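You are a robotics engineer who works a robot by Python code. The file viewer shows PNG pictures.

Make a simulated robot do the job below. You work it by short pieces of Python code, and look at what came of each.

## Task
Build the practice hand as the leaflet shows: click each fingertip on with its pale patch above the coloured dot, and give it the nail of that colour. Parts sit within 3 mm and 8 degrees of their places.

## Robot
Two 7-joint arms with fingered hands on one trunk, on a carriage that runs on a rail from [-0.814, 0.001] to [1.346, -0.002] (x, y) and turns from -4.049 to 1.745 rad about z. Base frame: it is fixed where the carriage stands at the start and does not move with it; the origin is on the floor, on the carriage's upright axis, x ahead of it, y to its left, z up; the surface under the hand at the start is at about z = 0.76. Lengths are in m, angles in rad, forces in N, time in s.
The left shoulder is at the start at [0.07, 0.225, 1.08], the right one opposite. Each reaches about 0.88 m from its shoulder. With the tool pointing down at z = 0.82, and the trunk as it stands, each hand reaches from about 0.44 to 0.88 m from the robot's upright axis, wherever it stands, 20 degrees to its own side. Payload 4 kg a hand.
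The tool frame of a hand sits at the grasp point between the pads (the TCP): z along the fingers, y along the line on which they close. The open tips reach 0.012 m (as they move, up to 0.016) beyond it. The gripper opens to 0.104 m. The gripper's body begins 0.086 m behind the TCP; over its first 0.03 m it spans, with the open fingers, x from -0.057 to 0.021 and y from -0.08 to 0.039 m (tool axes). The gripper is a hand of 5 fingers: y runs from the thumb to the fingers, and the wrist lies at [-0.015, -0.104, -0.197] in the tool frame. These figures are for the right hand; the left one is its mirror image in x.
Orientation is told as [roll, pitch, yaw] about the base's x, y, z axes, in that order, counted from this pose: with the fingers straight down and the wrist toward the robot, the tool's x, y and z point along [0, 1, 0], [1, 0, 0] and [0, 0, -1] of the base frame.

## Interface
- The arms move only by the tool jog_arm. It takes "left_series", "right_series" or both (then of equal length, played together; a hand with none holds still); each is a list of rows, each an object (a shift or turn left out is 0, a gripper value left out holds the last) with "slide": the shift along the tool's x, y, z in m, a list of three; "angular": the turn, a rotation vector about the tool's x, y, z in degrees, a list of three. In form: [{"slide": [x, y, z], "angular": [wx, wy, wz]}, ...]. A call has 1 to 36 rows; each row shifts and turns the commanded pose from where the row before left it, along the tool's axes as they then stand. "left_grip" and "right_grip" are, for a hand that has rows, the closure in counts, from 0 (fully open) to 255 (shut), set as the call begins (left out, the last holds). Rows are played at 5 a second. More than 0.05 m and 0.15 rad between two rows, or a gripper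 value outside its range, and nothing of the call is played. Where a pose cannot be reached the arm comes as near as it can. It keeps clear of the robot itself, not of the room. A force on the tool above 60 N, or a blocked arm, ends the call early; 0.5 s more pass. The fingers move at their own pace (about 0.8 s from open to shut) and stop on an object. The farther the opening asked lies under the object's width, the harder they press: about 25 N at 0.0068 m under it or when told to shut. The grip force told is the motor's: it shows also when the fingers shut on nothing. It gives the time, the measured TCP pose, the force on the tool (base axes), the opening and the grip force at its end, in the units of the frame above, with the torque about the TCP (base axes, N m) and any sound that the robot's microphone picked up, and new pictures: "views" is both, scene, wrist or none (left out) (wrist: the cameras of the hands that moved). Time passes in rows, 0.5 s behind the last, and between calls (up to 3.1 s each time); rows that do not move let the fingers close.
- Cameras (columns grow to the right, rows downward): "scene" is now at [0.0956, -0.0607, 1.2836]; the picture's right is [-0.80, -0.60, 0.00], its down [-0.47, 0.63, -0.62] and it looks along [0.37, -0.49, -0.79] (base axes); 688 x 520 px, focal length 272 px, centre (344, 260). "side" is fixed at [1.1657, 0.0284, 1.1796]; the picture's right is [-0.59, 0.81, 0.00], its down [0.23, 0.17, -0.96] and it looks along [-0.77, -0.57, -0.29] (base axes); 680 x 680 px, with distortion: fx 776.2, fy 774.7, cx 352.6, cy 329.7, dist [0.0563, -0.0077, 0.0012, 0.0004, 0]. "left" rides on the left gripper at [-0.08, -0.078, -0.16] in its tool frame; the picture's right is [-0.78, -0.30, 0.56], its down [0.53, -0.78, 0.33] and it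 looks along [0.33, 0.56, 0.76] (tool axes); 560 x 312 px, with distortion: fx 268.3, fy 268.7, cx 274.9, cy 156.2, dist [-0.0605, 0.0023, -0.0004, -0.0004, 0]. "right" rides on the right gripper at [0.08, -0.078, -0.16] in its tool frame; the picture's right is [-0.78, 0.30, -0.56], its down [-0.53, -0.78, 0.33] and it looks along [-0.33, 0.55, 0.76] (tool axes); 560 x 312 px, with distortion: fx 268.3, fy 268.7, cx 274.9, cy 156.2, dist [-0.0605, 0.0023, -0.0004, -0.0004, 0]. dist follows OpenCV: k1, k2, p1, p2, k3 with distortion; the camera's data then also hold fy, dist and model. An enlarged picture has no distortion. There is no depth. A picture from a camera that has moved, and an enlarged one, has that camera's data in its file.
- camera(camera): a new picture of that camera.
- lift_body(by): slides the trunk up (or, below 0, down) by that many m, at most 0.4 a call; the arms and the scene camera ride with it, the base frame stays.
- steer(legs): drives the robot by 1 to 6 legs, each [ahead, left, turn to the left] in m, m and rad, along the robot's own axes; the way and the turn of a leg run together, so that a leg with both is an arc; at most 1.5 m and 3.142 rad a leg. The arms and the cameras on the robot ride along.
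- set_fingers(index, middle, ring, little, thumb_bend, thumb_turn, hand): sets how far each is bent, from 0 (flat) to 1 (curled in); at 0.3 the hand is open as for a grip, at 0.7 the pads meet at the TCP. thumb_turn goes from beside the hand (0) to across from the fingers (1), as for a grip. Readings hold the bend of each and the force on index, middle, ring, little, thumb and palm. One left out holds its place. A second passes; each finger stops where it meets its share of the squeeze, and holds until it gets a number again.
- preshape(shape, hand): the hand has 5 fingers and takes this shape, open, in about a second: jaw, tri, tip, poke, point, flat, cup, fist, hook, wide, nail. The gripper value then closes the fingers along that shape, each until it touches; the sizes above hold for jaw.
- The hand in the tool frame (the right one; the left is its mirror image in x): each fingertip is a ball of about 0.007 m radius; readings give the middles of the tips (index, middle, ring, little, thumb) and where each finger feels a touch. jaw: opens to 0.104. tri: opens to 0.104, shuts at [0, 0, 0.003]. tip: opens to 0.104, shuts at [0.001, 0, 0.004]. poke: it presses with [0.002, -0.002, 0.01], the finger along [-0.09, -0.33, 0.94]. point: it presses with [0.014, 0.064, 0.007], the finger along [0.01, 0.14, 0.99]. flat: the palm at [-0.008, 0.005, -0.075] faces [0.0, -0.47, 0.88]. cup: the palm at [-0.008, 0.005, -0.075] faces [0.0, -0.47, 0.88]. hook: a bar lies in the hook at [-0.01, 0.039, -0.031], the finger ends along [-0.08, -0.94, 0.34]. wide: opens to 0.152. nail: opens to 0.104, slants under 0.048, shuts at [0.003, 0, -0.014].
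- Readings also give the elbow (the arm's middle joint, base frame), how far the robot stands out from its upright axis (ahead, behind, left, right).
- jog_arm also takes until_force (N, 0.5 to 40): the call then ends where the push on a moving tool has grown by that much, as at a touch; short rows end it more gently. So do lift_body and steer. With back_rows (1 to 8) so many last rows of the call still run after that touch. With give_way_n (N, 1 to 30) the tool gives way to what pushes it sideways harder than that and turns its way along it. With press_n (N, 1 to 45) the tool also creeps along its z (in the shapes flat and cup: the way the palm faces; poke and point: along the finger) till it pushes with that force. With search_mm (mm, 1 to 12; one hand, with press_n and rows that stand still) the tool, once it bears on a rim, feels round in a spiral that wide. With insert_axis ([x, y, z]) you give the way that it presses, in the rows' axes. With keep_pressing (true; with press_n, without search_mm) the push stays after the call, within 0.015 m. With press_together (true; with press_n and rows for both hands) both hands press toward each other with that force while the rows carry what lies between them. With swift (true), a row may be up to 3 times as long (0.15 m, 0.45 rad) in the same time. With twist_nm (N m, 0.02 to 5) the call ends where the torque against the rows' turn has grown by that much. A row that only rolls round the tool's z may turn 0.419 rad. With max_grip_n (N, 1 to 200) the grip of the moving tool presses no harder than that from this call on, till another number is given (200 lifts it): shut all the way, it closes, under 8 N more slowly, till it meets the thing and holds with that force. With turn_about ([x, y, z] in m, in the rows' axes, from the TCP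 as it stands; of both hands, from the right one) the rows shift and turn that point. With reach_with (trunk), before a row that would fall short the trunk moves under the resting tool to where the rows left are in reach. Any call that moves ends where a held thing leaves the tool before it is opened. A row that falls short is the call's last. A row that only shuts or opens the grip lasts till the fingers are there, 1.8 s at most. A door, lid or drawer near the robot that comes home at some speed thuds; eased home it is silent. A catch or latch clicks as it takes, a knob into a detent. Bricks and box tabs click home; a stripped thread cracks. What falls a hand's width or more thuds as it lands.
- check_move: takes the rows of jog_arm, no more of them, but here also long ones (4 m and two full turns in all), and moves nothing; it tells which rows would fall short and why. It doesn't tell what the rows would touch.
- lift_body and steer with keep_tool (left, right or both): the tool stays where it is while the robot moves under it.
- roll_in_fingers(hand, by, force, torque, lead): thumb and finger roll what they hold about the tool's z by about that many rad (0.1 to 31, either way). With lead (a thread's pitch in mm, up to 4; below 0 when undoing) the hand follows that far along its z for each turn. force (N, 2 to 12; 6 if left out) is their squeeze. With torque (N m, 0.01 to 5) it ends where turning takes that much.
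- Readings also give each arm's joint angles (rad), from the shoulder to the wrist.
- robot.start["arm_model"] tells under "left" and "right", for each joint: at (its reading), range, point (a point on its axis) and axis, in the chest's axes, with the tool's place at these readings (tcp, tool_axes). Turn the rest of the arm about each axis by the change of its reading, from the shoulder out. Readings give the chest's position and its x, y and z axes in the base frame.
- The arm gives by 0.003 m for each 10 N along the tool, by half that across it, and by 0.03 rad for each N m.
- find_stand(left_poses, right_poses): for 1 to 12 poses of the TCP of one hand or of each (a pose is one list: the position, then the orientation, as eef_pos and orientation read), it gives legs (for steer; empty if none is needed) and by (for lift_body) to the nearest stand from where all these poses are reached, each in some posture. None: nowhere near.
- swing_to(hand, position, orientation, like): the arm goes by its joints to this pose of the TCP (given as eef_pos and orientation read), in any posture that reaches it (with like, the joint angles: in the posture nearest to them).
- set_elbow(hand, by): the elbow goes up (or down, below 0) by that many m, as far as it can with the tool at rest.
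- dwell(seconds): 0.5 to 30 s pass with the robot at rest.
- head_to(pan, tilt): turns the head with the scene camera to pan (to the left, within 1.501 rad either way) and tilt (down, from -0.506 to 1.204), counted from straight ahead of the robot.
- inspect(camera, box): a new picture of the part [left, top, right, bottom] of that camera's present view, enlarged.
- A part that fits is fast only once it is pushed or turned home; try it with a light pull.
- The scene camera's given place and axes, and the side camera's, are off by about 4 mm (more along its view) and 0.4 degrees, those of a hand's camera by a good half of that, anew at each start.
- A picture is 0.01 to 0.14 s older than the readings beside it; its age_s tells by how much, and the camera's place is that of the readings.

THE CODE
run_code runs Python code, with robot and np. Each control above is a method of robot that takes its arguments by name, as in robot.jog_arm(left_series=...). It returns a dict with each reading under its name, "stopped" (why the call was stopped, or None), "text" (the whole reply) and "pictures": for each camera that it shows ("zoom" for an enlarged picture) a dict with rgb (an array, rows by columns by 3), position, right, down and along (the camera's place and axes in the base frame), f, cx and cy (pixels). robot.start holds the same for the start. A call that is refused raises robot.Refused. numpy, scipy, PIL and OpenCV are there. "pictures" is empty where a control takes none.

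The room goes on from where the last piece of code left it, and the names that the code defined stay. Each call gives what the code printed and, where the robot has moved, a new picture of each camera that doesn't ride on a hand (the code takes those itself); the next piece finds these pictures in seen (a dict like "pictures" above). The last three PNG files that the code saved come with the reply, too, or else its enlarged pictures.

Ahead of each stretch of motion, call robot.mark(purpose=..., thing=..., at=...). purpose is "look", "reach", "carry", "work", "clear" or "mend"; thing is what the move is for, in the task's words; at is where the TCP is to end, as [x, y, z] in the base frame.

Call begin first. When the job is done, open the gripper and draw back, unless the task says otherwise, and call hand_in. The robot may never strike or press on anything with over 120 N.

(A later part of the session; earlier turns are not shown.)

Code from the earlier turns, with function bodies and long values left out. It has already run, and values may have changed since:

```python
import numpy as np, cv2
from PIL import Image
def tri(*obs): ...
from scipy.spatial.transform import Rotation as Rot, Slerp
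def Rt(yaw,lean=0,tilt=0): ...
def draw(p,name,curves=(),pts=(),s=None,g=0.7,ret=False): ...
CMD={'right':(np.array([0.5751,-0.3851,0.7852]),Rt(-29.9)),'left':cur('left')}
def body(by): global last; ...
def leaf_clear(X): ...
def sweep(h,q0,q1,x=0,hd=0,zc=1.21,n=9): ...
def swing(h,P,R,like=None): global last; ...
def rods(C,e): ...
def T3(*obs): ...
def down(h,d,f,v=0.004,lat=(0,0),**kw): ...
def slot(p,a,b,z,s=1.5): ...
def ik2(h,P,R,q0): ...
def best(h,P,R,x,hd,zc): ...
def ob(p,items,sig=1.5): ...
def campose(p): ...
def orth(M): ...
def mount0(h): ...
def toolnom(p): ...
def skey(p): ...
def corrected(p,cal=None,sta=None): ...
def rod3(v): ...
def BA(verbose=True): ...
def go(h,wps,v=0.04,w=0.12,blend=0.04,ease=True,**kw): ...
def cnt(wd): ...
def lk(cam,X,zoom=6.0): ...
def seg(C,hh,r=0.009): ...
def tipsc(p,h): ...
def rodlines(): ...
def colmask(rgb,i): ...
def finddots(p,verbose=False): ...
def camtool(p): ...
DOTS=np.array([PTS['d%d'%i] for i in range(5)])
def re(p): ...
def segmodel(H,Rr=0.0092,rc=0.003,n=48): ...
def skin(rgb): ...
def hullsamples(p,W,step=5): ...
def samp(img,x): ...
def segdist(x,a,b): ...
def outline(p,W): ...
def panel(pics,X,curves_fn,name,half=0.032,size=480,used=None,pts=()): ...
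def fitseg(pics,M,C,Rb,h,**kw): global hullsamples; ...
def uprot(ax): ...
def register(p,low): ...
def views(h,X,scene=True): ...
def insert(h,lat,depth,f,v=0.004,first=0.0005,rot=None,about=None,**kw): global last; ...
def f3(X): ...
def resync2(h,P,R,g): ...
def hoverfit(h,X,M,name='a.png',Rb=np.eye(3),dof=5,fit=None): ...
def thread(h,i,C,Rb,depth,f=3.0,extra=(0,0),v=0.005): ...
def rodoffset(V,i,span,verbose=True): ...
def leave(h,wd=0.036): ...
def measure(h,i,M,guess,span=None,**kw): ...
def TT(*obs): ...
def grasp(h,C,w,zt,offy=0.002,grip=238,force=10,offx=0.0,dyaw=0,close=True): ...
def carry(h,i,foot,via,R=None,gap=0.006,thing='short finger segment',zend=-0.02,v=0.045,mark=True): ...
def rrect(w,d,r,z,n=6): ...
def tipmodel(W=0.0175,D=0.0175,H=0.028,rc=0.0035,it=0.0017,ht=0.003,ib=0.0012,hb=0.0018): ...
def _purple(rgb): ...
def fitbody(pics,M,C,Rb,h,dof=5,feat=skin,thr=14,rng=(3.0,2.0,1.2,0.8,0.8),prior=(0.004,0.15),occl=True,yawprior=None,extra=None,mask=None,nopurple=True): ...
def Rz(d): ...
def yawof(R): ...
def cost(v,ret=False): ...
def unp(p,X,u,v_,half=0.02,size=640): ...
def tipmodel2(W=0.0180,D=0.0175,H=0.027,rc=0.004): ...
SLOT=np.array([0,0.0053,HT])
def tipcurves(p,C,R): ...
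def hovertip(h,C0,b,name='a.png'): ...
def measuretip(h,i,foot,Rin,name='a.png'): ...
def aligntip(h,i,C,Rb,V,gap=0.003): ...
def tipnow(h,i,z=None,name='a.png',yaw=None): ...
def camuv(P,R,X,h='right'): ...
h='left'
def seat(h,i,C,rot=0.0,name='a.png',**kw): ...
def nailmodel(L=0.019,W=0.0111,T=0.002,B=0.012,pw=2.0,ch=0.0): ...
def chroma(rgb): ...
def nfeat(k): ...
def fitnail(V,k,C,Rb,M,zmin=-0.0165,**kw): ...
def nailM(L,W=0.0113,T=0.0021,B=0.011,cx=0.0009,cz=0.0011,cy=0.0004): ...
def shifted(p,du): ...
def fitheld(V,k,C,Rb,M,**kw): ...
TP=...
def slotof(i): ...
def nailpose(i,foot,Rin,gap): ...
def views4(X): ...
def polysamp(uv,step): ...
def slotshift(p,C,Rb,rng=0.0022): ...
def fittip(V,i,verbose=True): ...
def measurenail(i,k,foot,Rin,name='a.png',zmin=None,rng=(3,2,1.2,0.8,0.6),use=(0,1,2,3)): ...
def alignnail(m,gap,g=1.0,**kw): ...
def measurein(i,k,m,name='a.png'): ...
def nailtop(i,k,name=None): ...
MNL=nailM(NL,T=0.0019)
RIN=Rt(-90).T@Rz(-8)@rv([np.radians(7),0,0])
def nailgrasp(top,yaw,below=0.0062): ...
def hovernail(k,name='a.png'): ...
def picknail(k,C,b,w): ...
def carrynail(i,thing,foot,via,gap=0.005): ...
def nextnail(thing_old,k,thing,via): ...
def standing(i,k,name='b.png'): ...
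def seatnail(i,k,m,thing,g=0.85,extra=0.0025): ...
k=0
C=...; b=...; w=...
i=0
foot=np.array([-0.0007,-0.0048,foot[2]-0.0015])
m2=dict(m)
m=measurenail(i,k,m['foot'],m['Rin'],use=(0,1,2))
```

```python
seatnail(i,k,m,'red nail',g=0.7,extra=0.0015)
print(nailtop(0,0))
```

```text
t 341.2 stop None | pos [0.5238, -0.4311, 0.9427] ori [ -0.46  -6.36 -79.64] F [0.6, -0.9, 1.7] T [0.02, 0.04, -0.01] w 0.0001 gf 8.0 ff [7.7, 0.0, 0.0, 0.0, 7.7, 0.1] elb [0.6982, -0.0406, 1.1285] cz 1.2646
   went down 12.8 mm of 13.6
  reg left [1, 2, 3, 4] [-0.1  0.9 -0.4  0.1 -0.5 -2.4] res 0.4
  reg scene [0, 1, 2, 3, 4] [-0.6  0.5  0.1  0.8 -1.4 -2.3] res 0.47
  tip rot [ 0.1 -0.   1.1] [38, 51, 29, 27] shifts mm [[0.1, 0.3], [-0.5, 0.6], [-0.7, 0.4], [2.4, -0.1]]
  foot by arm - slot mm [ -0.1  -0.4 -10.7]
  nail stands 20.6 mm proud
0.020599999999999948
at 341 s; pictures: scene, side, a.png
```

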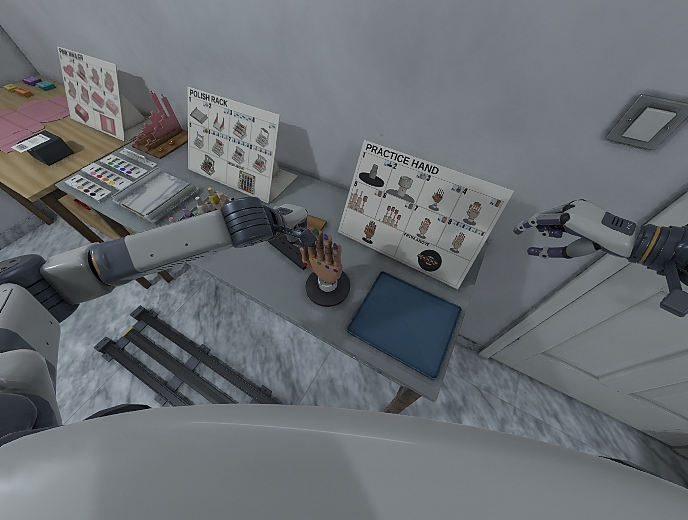

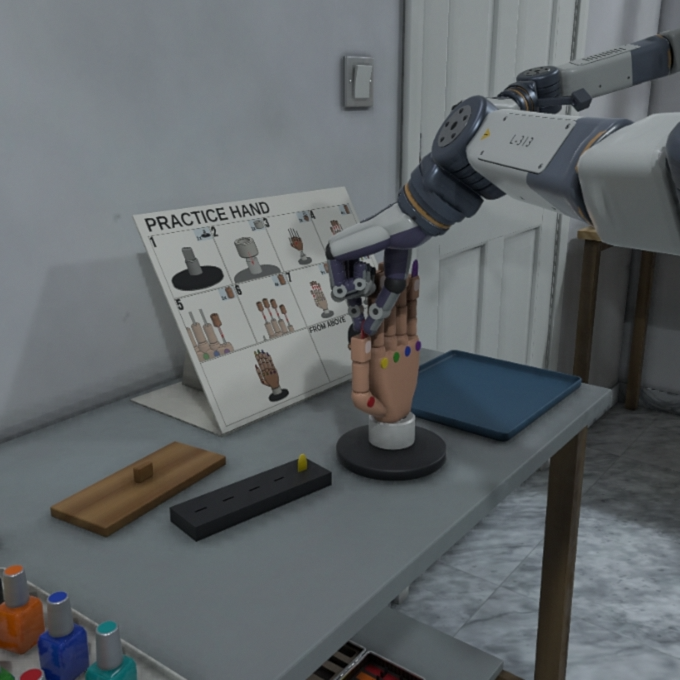

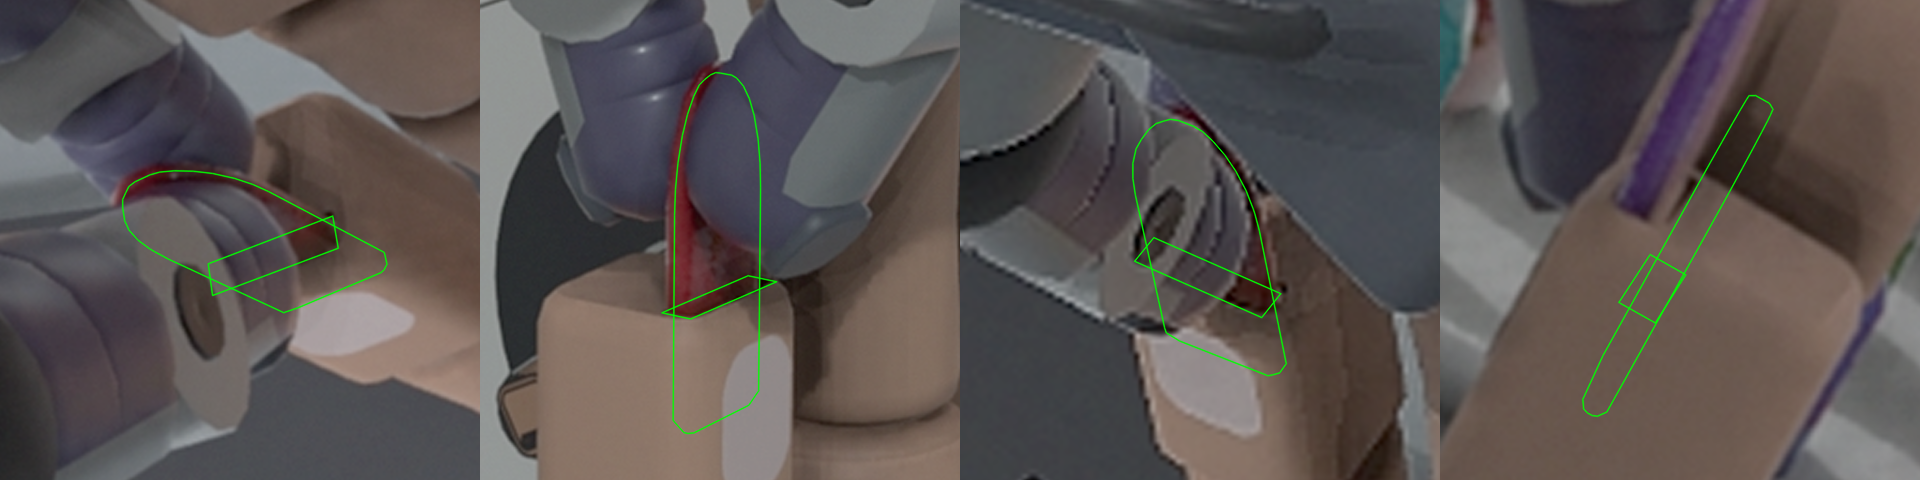

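```python
k=1
C,b,w=nextnail('red nail',k,'yellow nail',lambda P,R,G_,RG:[(np.r_[P[:2],0.99],R),(np.r_[G_[:2]+[0.004,0.004],0.98],Rt(-90,0,-7)),(np.r_[G_[:2]+[0.002,0],0.89],RG)])
standing(0,0)
draw(lk('scene',[0.51,-0.39,0.95],4),'c.png')
```

```text
[ 0.5734 -0.4788  0.7909] camera [ 0.5038 -0.3763  0.9416]
t 345.0 stop None | pos [0.5739, -0.4768, 0.8177] ori [ -0.97  -6.76 -94.37] F [-0.4, -0.1, -0.4] T [-0.01, 0.0, 0.01] w 0.0208 gf 0.1 ff [0.0, 0.0, 0.0, 0.0, 0.1, 0.0] elb [0.6796, -0.0573, 1.099] cz 1.2659
   meas-cmd mm [ 0.5  2.  -1.2] deg [ 0.17 -0.02  0.02]
  seen-known mm [-1.3 -1.1  0.3] [ -0.2  -0.1 -11.7] [29, 43] 0.09
at 345 s; pictures: scene, side, a.png, b.png, c.png
```

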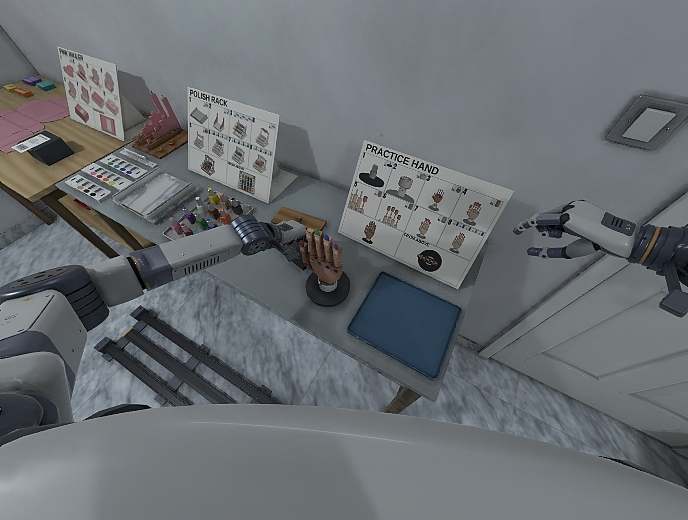

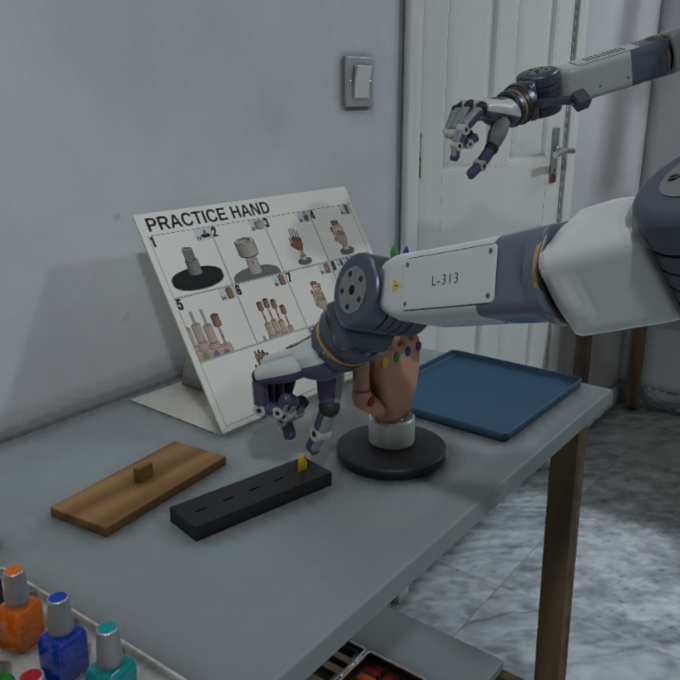

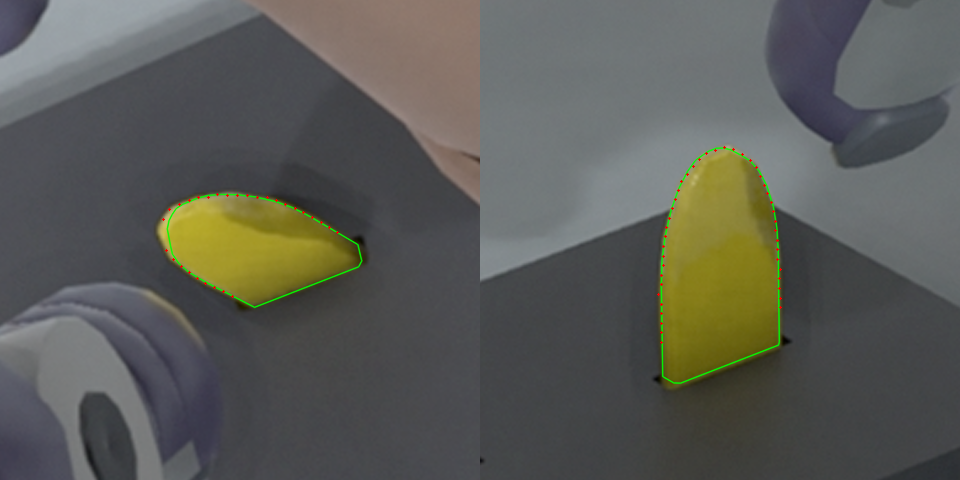

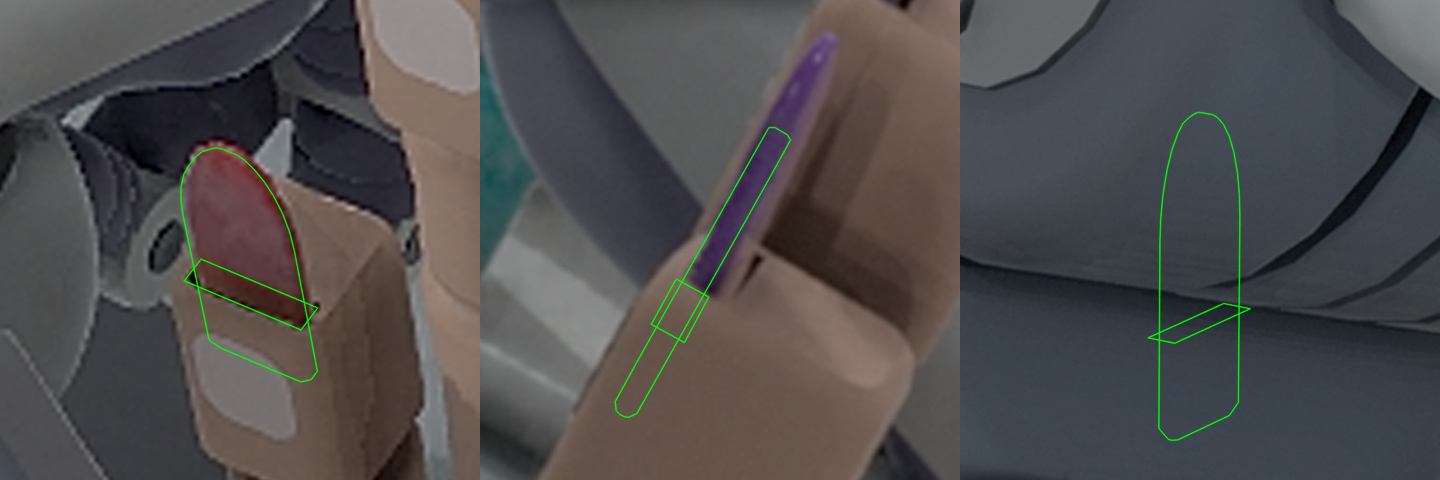

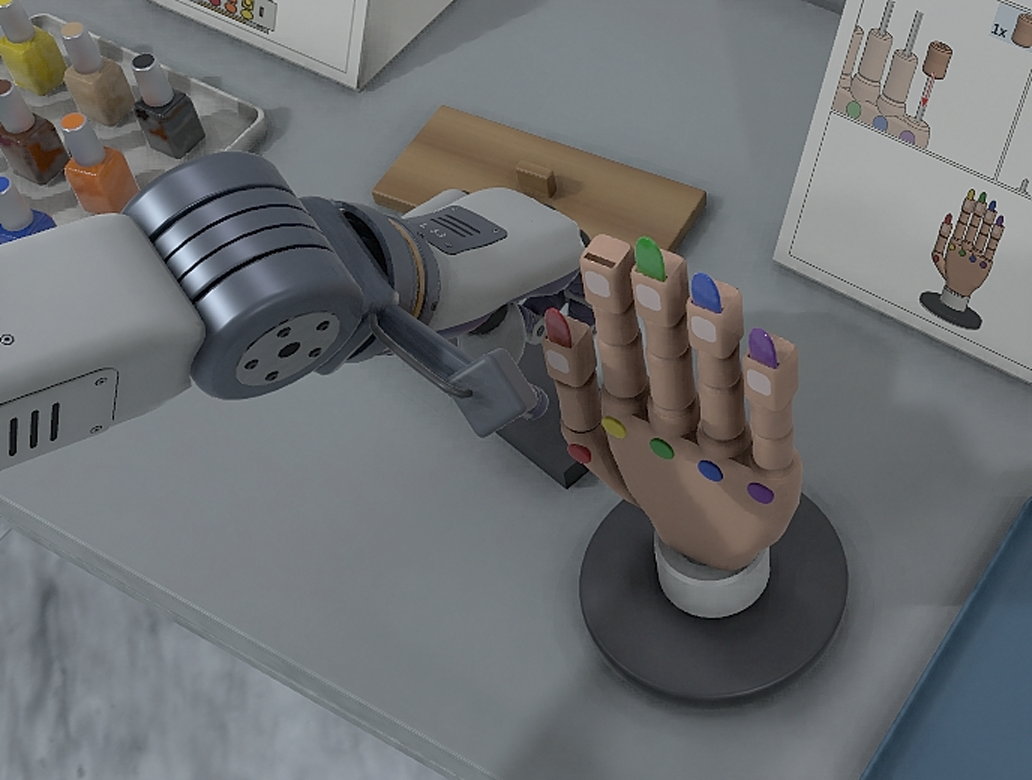

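```python
foot=picknail(k,C,b,w); print(np.round(foot*1000,1))
i=1; foot=np.array([-0.0014,-0.0048,foot[2]-0.0015])
carrynail(i,'yellow nail',foot,lambda P,R,T_,R_:[(np.r_[P[:2]+[0.005,0.002],0.99],R),((0.555,-0.455,1.056),Rt(-85,0,-7)),(np.r_[T_[:2]+[0.004,0],1.056],R_)])
m=measurenail(i,k,foot,RIN,rng=(4,3,2,1.2,0.8,0.6),use=(0,1,2))
```

```text
t 347.8 stop None | pos [0.571, -0.4797, 0.7918] ori [ -0.97  -6.88 -93.79] F [0.14, 0.21, 0.02] T [0.0, 0.01, 0.01] w 0.0 gf 8.0 ff [7.3, 0.0, 0.0, 0.0, 7.3, 0.1] elb [0.672, -0.0598, 1.0849] cz 1.2659
   meas-cmd mm [-1.   0.5  0.2] deg [ 0.07 -0.02 -0.12]
  touch [[-0.0009, -0.0003, 0.0029], None, None, None, [-0.0013, -0.0016, 0.0025]] [-0.0017, 0.0045, 0.0042] [0.0009, -0.007, 0.0019]
[ 0.4 -4.8 27.2]
t 351.7 stop None | pos [0.4956, -0.4304, 1.0242] ori [ -0.92  -6.76 -79.64] F [-0.6, 0.1, -1.1] T [0.0, 0.0, 0.0] w 0.0 gf 7.7 ff [7.6, 0.0, 0.1, 0.0, 7.6, 0.0] elb [0.7012, -0.0673, 1.1561] cz 1.2657
   meas-cmd mm [-0.1  0.1  1.1] deg [ 0.18 -0.03 -0.19]
  reg left [1, 2, 4] [ 0.5 -0.3 -0.5 -0.2 -0.4 -1.1] res 0.29
  reg scene [0, 1, 2, 3, 4] [ 0.2  0.2 -0.2  0.4 -1.  -1.1] res 0.13
  tip rot [ 0.5 -0.2  3.9] [48, 57, 37] shifts mm [[-0.3, -0.6], [-0.5, -0.3], [-0.1, -0.7]]
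  nail foot - slot mm [ 1.04 -0.55  5.62] rot [ 0.2  0.2 -3.4] [30, 60, 27] 0.05 sd [ 0.2  0.1  0.1  6.8 13.  17.4] in tool [-0.7 -4.8 25.5] [  0.6  11.2 170. ]
at 352 s; pictures: scene, side, a.png
```

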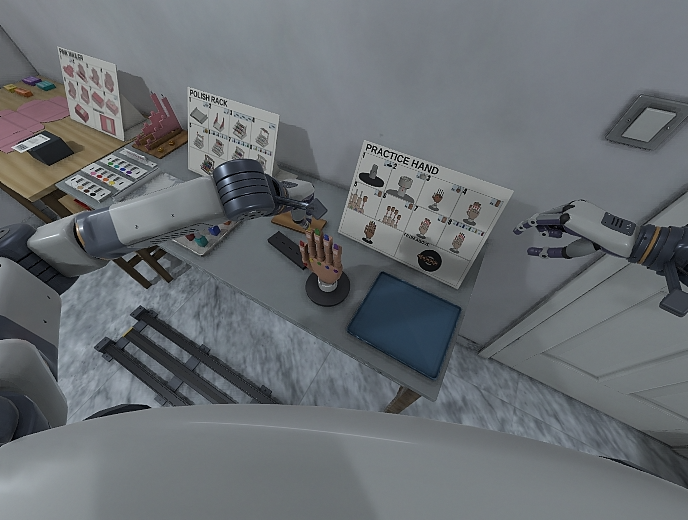

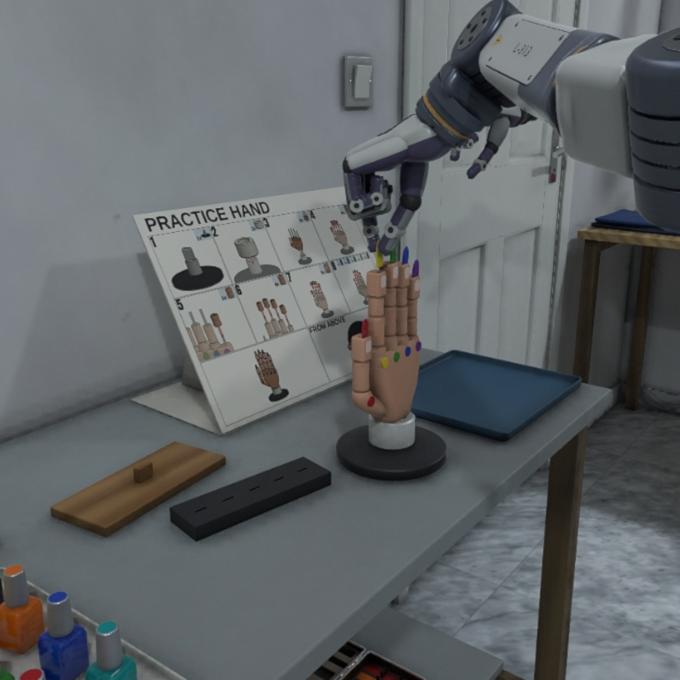

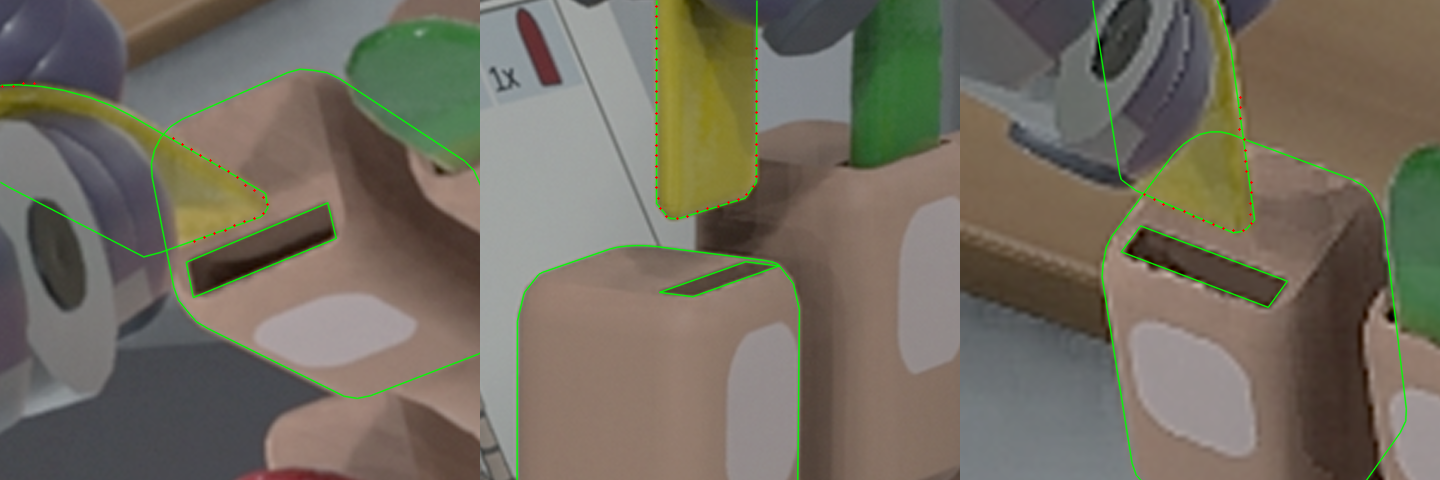

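```python
TP[1]=(TP[1][0],3.5)
alignnail(m,0.002,g=0.7)
m=measurenail(i,k,m['foot'],m['Rin'],use=(0,1,2))
```

```text
t 352.5 stop None | pos [0.4949, -0.4299, 1.019] ori [ -0.97  -7.05 -77.06] F [1.0, 0.1, -0.8] T [0.01, 0.03, 0.02] w 0.0 gf 7.9 ff [7.7, 0.0, 0.0, 0.1, 7.6, 0.0] elb [0.6997, -0.0724, 1.1536] cz 1.2657
   meas-cmd mm [ 0.1  0.4 -0.8] deg [-0.12  0.18  0.19]
  reg left [1, 2, 4] [ 0.2 -0.4 -0.7 -0.2 -0.2 -0.8] res 0.26
  reg scene [0, 1, 2, 3, 4] [ 0.1  0.3 -0.2  0.3 -1.  -1.2] res 0.21
  tip rot [ 0.6 -0.1  3.9] [42, 53, 33] shifts mm [[-0.0, -0.3], [-0.5, -0.3], [-0.3, -0.4]]
  nail foot - slot mm [-0.17 -0.2   1.74] rot [-0.1 -0.2 -0.1] [32, 54, 25] 0.07 sd [ 0.2  0.1  0.1  6.6 12.5 17.6] in tool [-0.9 -4.8 24.5] [  1.1  11.3 170.6]
at 352 s; pictures: scene, side, a.png
```

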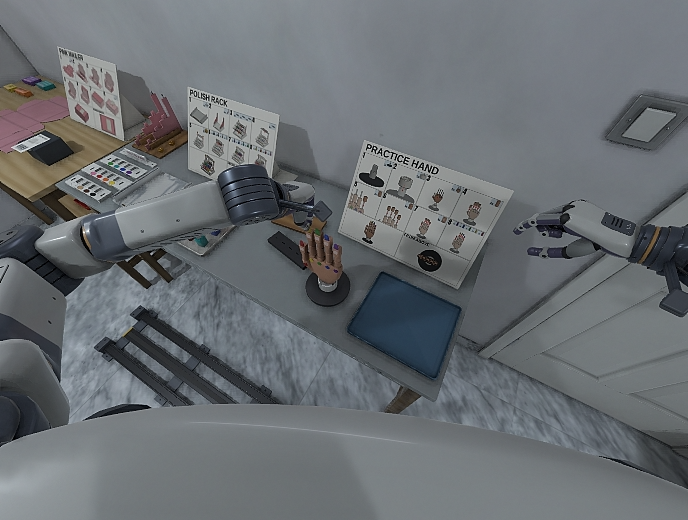

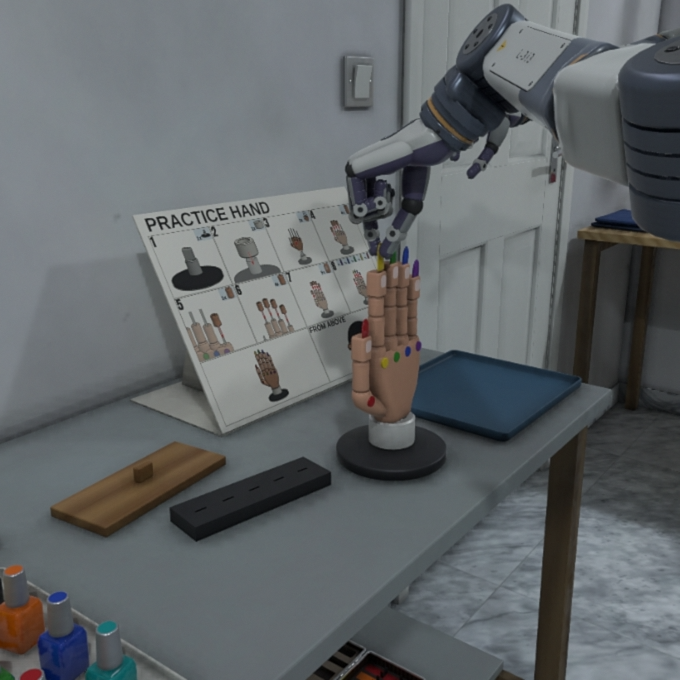

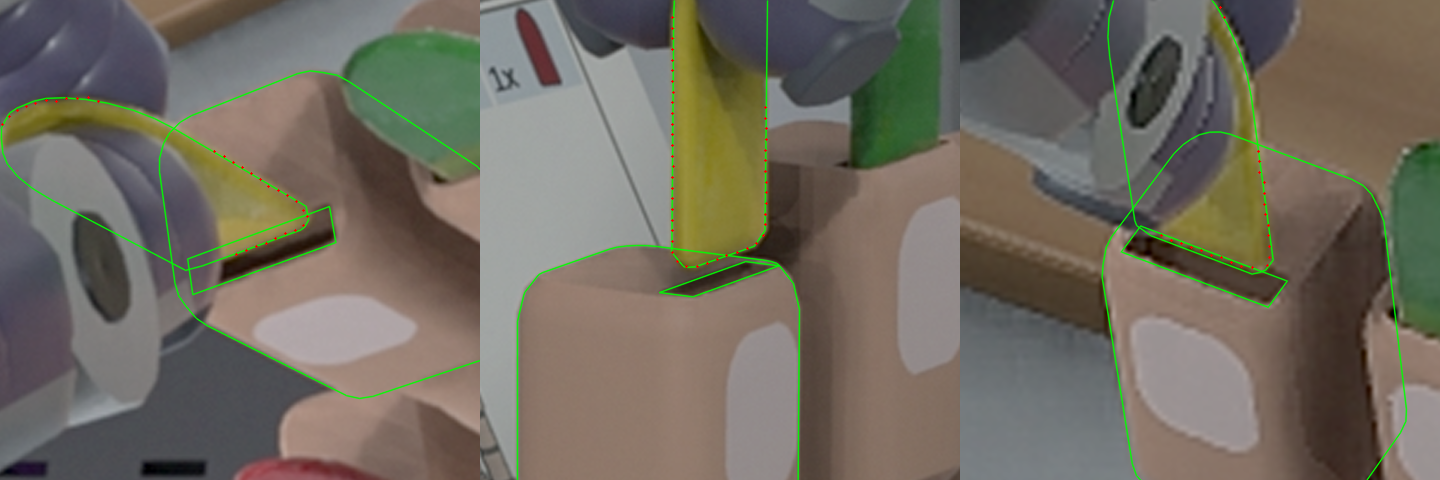

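```python
seatnail(i,k,m,'yellow nail',g=0.8,extra=0.002)
nailtop(1,1)
```

```text
t 355.0 stop None | pos [0.4931, -0.4285, 1.0072] ori [ -0.97  -7.16 -77.06] F [0.5, 0.4, 3.1] T [0.01, 0.0, -0.02] w 0.0 gf 7.9 ff [8.2, 0.0, 0.0, 0.1, 8.4, 0.0] elb [0.6999, -0.0701, 1.1481] cz 1.2658
   went down 11.8 mm of 13.7
  reg left [1, 2, 3, 4] [ 0.9 -0.8 -0.9 -0.3 -0.5 -1.3] res 0.44
  reg scene [1, 2, 3, 4] [ 0.1  0.2 -0.   0.5 -0.7 -0.7] res 0.19
  tip rot [-0.5 -0.3  1.4] [18, 51, 24, 34] shifts mm [[-1.9, 1.0], [-0.0, 0.1], [-0.2, 0.9], [0.8, 1.0]]
  foot by arm - slot mm [ -0.4   0.5 -10.9]
  nail stands 20.4 mm proud
at 355 s; pictures: scene, side, a.png
```

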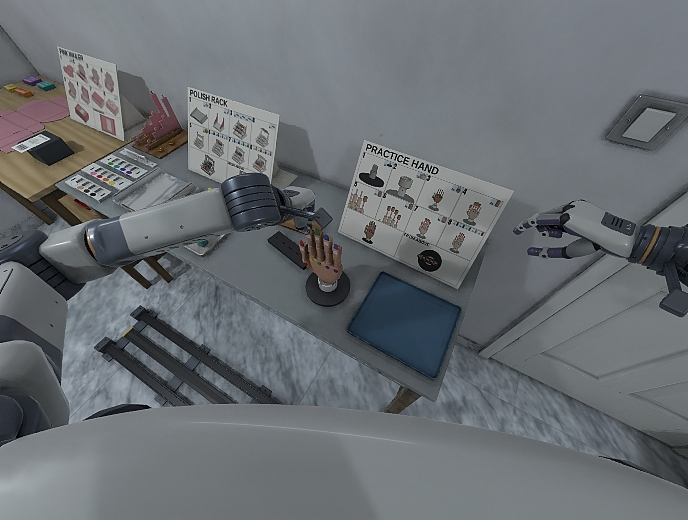

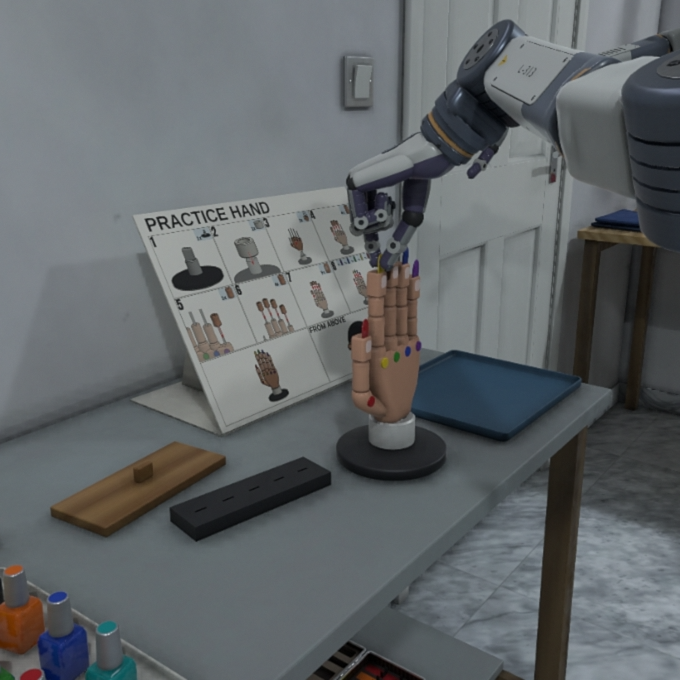

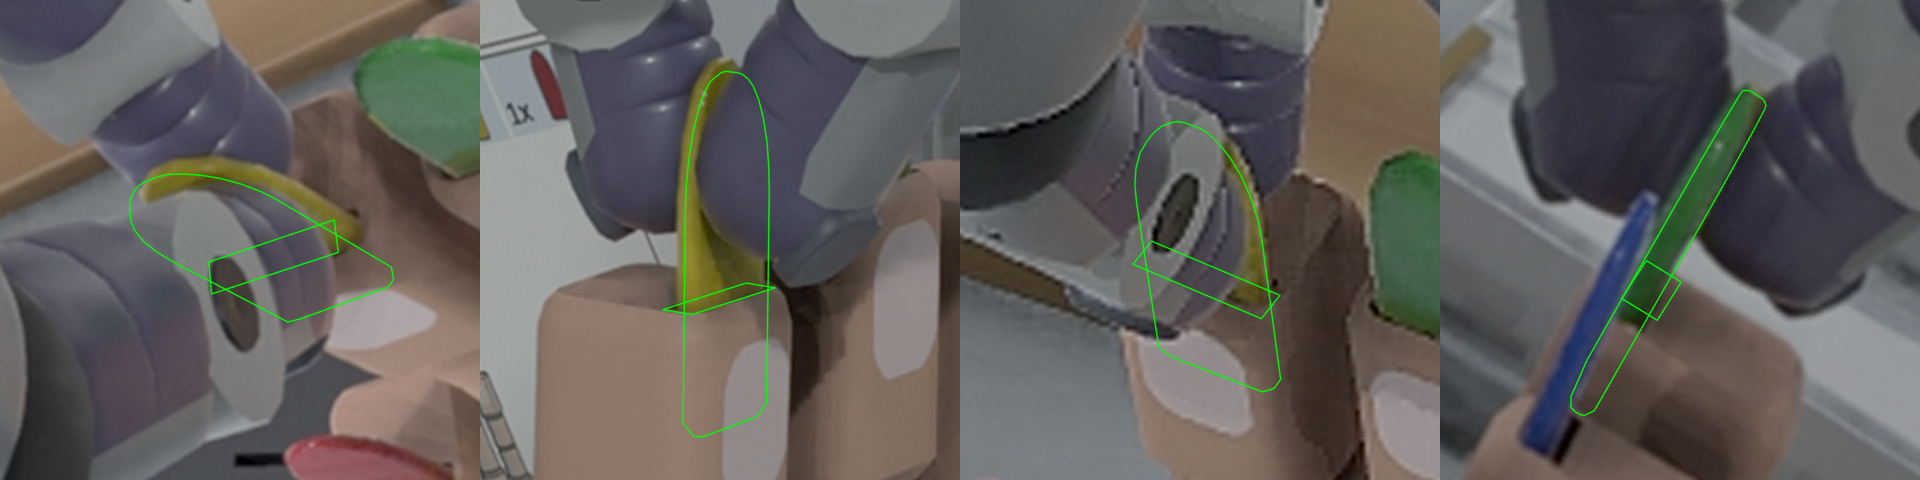

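```python
P,R=CMD[h]; robot.mark(purpose='clear',thing='yellow nail',at=f3(np.r_[P[0]+0.004,P[1],1.075]))
leave(h,0.02)
P,R=CMD[h]; go(h,[(np.r_[P[:2],1.04],R),(np.r_[P[0]+0.004,P[1],1.075],R)],v=0.03,still=1)
X=np.array([0.47,-0.433,0.965])
ps=lk('side',[0.47,-0.433,0.89],2.7); draw(ps,'a.png')
pl=lk('left',X,2.2); draw(pl,'b.png')
pc=lk('scene',[0.47,-0.433,0.92],6); draw(pc,'c.png')
```

```text
t 357.8 stop None | pos [0.498, -0.4317, 1.076] ori [ -0.86  -7.16 -77.06] F [0.3, 0.6, 0.8] T [-0.01, 0.0, -0.02] w 0.0215 gf 0.0 ff [0.0, 0.1, 0.0, 0.0, 0.0, 0.2] elb [0.7064, -0.0817, 1.1791] cz 1.2634
   meas-cmd mm [-1.  -1.2  1. ] deg [-0.11 -0.02  0.1 ]
at 358 s; pictures: scene, side, a.png, b.png, c.png
```

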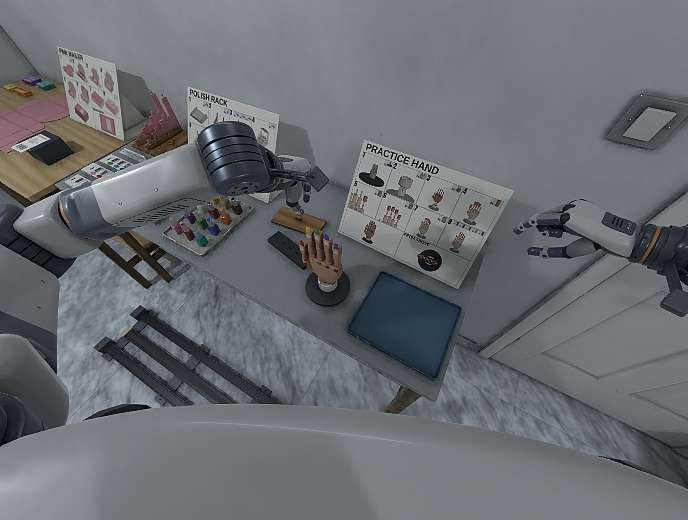

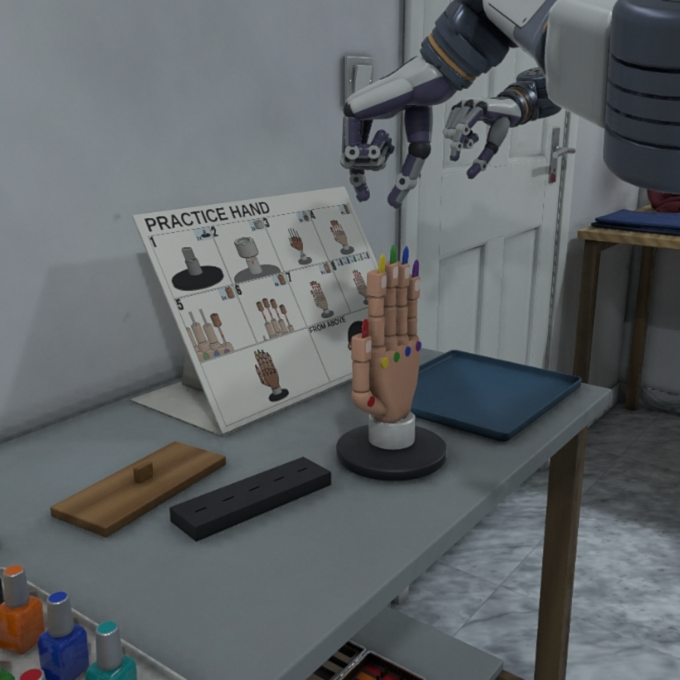

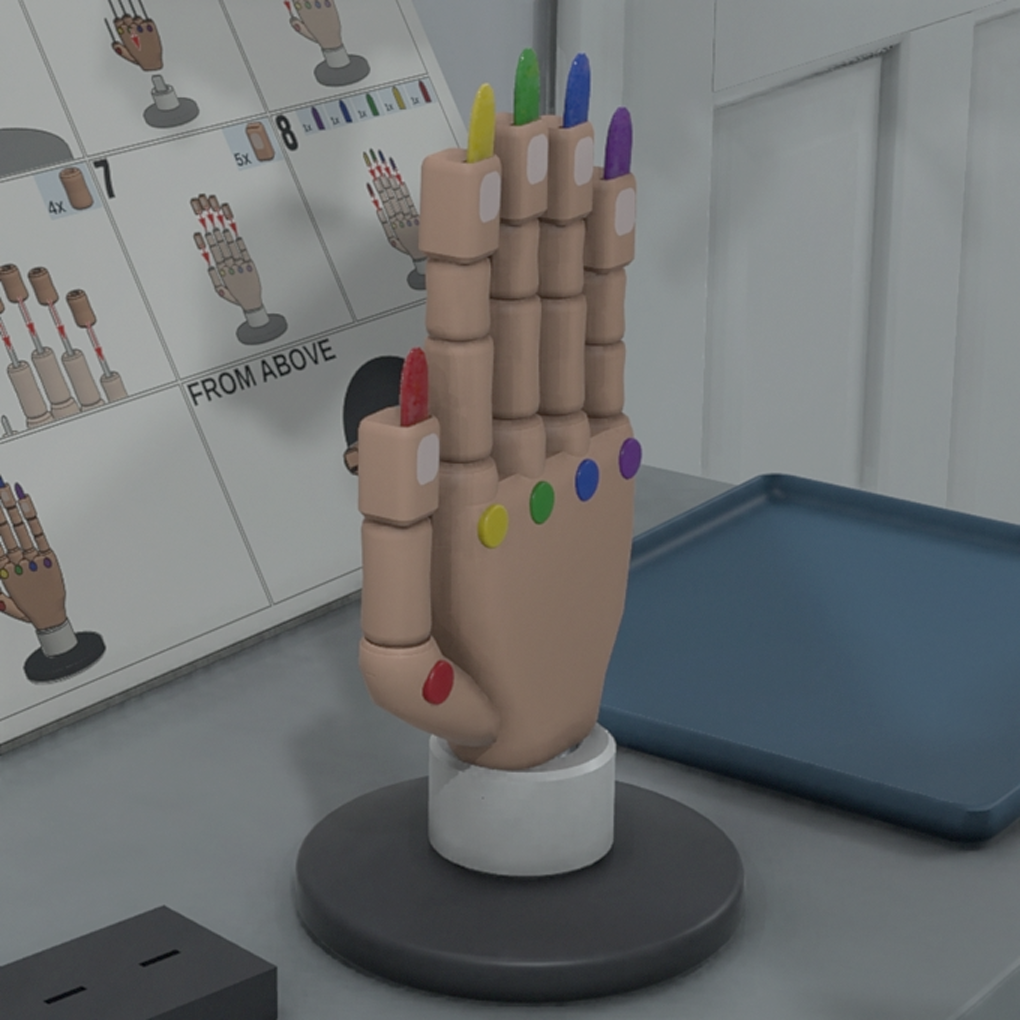

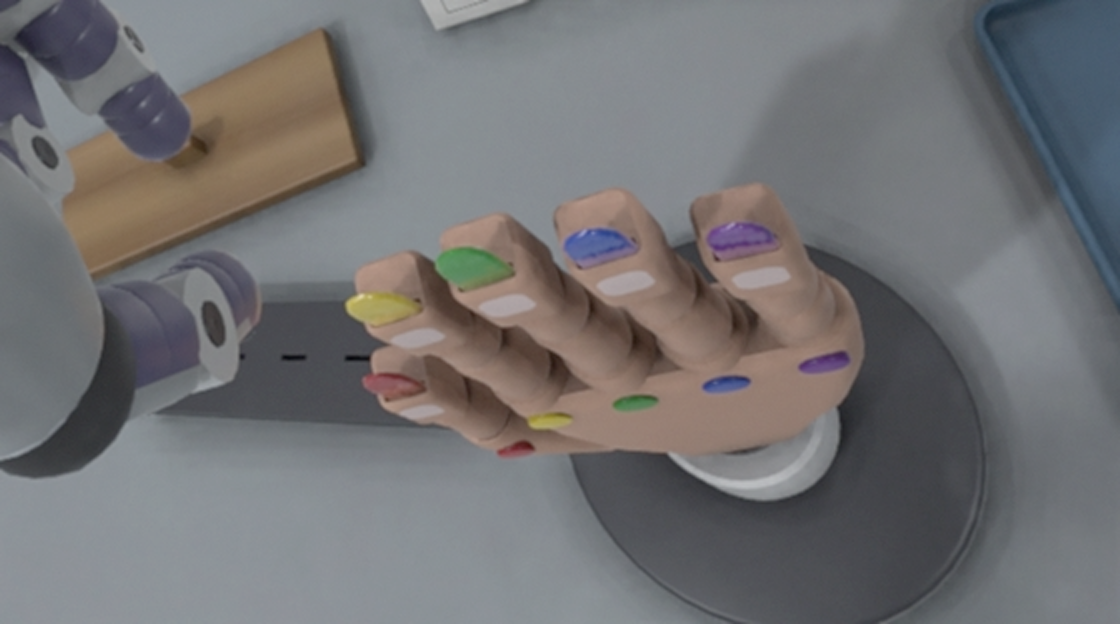

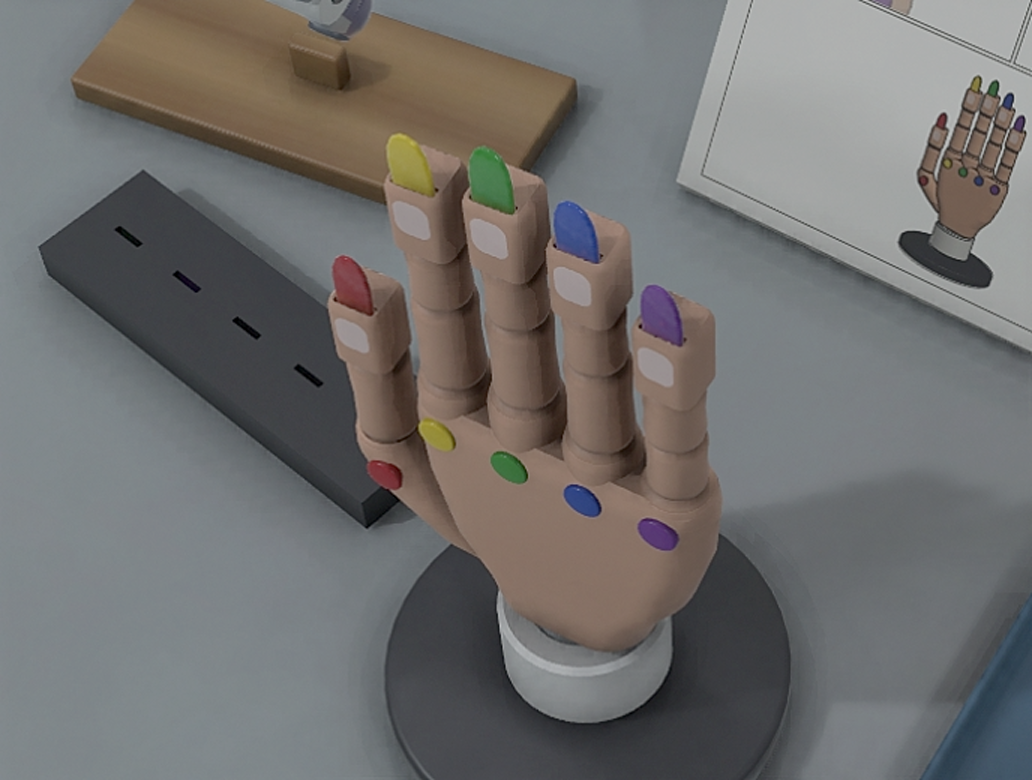

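```python
lo=lk('left',DOTS[2]*0.5+X*0.5,2.0); register(lo,lo)
sc6=lk('scene',[0.47,-0.433,0.93],6); sc6=register(sc6,sc6); sd=lk('side',DOTS[2],5); lo=re(lo) if 'raw' in lo else lo
D={}
dd=[(p,finddots(p)) for p in (lo,sc6,sd)]
for j in range(5):
    ob=[(p,*d[j]) for p,d in dd if j in d]
    if len(ob)>1: D[j],res=tri(*ob); print('dot',j,np.round((D[j]-DOTS[j])*1000,1),np.round(np.array(res)*1000,2))
A_=np.array([D[j] for j in (1,2,3,4) if j in D]); pf=np.polyfit(A_[:,0],A_[:,1],1); print('palm yaw by dots',np.degrees(np.arctan(pf[0])),'roll',np.degrees(np.arctan(np.polyfit(A_[:,0],A_[:,2],1)[0])))
rows_=[]
for j in range(5):
    Xs=slotof(j)+[0,0,0.002]; V=[lk('left',Xs,6),lk('side',Xs,6),lk('scene',Xs,6)]
    Ct,Rtip,Vs=fittip(V,j,verbose=False); S_=Ct+Rtip@SLOT
    Cn,Rn,inf=fitbody(Vs,MNL,S_-Rtip[:,2]*0.010,Rtip,'left',dof=6,feat=nfeat(j),thr=9,nopurple=False,occl=False,prior=(np.array([0.0006,0.0005,0.003]),0.15),yawprior=0.05,rng=(2.5,1.8,1.2,0.8,0.6),mask=lambda p,Xb,xe:Xb[:,2]>0.012)
    print(j,'tip rot',np.round(np.degrees(Rot.from_matrix(Rtip).as_rotvec()),1),'| nail in tip: rot',np.round(np.degrees(Rot.from_matrix(Rtip.T@Rn).as_rotvec()),1),'middle off mm',np.round((Rtip.T@(Cn+Rn[:,2]*0.015-S_)-[0,0,0.005])*1000,1),'| nail total deg vs yaw 2: %.1f'%np.degrees(Rot.from_matrix(Rz(2).T@Rn).magnitude()),inf['n'],round(inf['mean'],2))
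    panel(Vs,S_+[0,0,0.004],lambda p:[outline(p,Cn+MNL@Rn.T)]+tipcurves(p,Ct,Rtip),'t.png',half=0.022,size=330,used=inf['used']); rows_.append(np.array(Image.open('t.png')))
Image.fromarray(np.vstack(rows_)).save('a.png')
```

```text
reg left [1, 2, 3, 4] [ 0.3 -0.2 -0.5 -0.1 -0.3 -0.9] res 0.31
  reg scene [0, 1, 2, 3, 4] [ 0.1  0.3 -0.1  0.4 -1.  -1.1] res 0.16
dot 0 [-0.   0.1 -0.1] [0. 0.]
dot 1 [ 0.3 -0.1 -0.4] [0.12 0.12]
dot 2 [-0.2  0.1  0.2] [0.16 0.04 0.14]
dot 3 [ 0.1 -0.2  0.1] [0.06 0.06]
dot 4 [ 0.  -0.2 -0.1] [0.16 0.08 0.13]
palm yaw by dots 1.2166224191482429 roll -0.4331392933928365
0 tip rot [ 0.3 -0.2  3.3] | nail in tip: rot [-0.6 -0.1 -0.9] middle off mm [ 0.1 -0.4 -0. ] | nail total deg vs yaw 2: 0.6 [30, 47, 34] 0.09
1 tip rot [-0.7 -0.   4.2] | nail in tip: rot [-3.  -0.2  1.6] middle off mm [-0.2  0.5  0.2] | nail total deg vs yaw 2: 5.4 [30, 48, 36] 0.08
2 tip rot [-0.1 -0.3  3.2] | nail in tip: rot [-0.1 -0.5  1.6] middle off mm [-0.3  0.3  0.1] | nail total deg vs yaw 2: 3.0 [31, 48, 35] 0.1
3 tip rot [ 0.1 -0.4  3.2] | nail in tip: rot [-3.5 -0.7 -0.4] middle off mm [-0.3  0.8 -0.1] | nail total deg vs yaw 2: 3.6 [28, 48, 35] 0.1
4 tip rot [ 0.2 -0.2 -0.6] | nail in tip: rot [-3.  -0.5 -0.5] middle off mm [-0.3  0.6 -0. ] | nail total deg vs yaw 2: 4.2 [26, 48, 35] 0.1
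at 358 s; pictures: t.png, a.png
```

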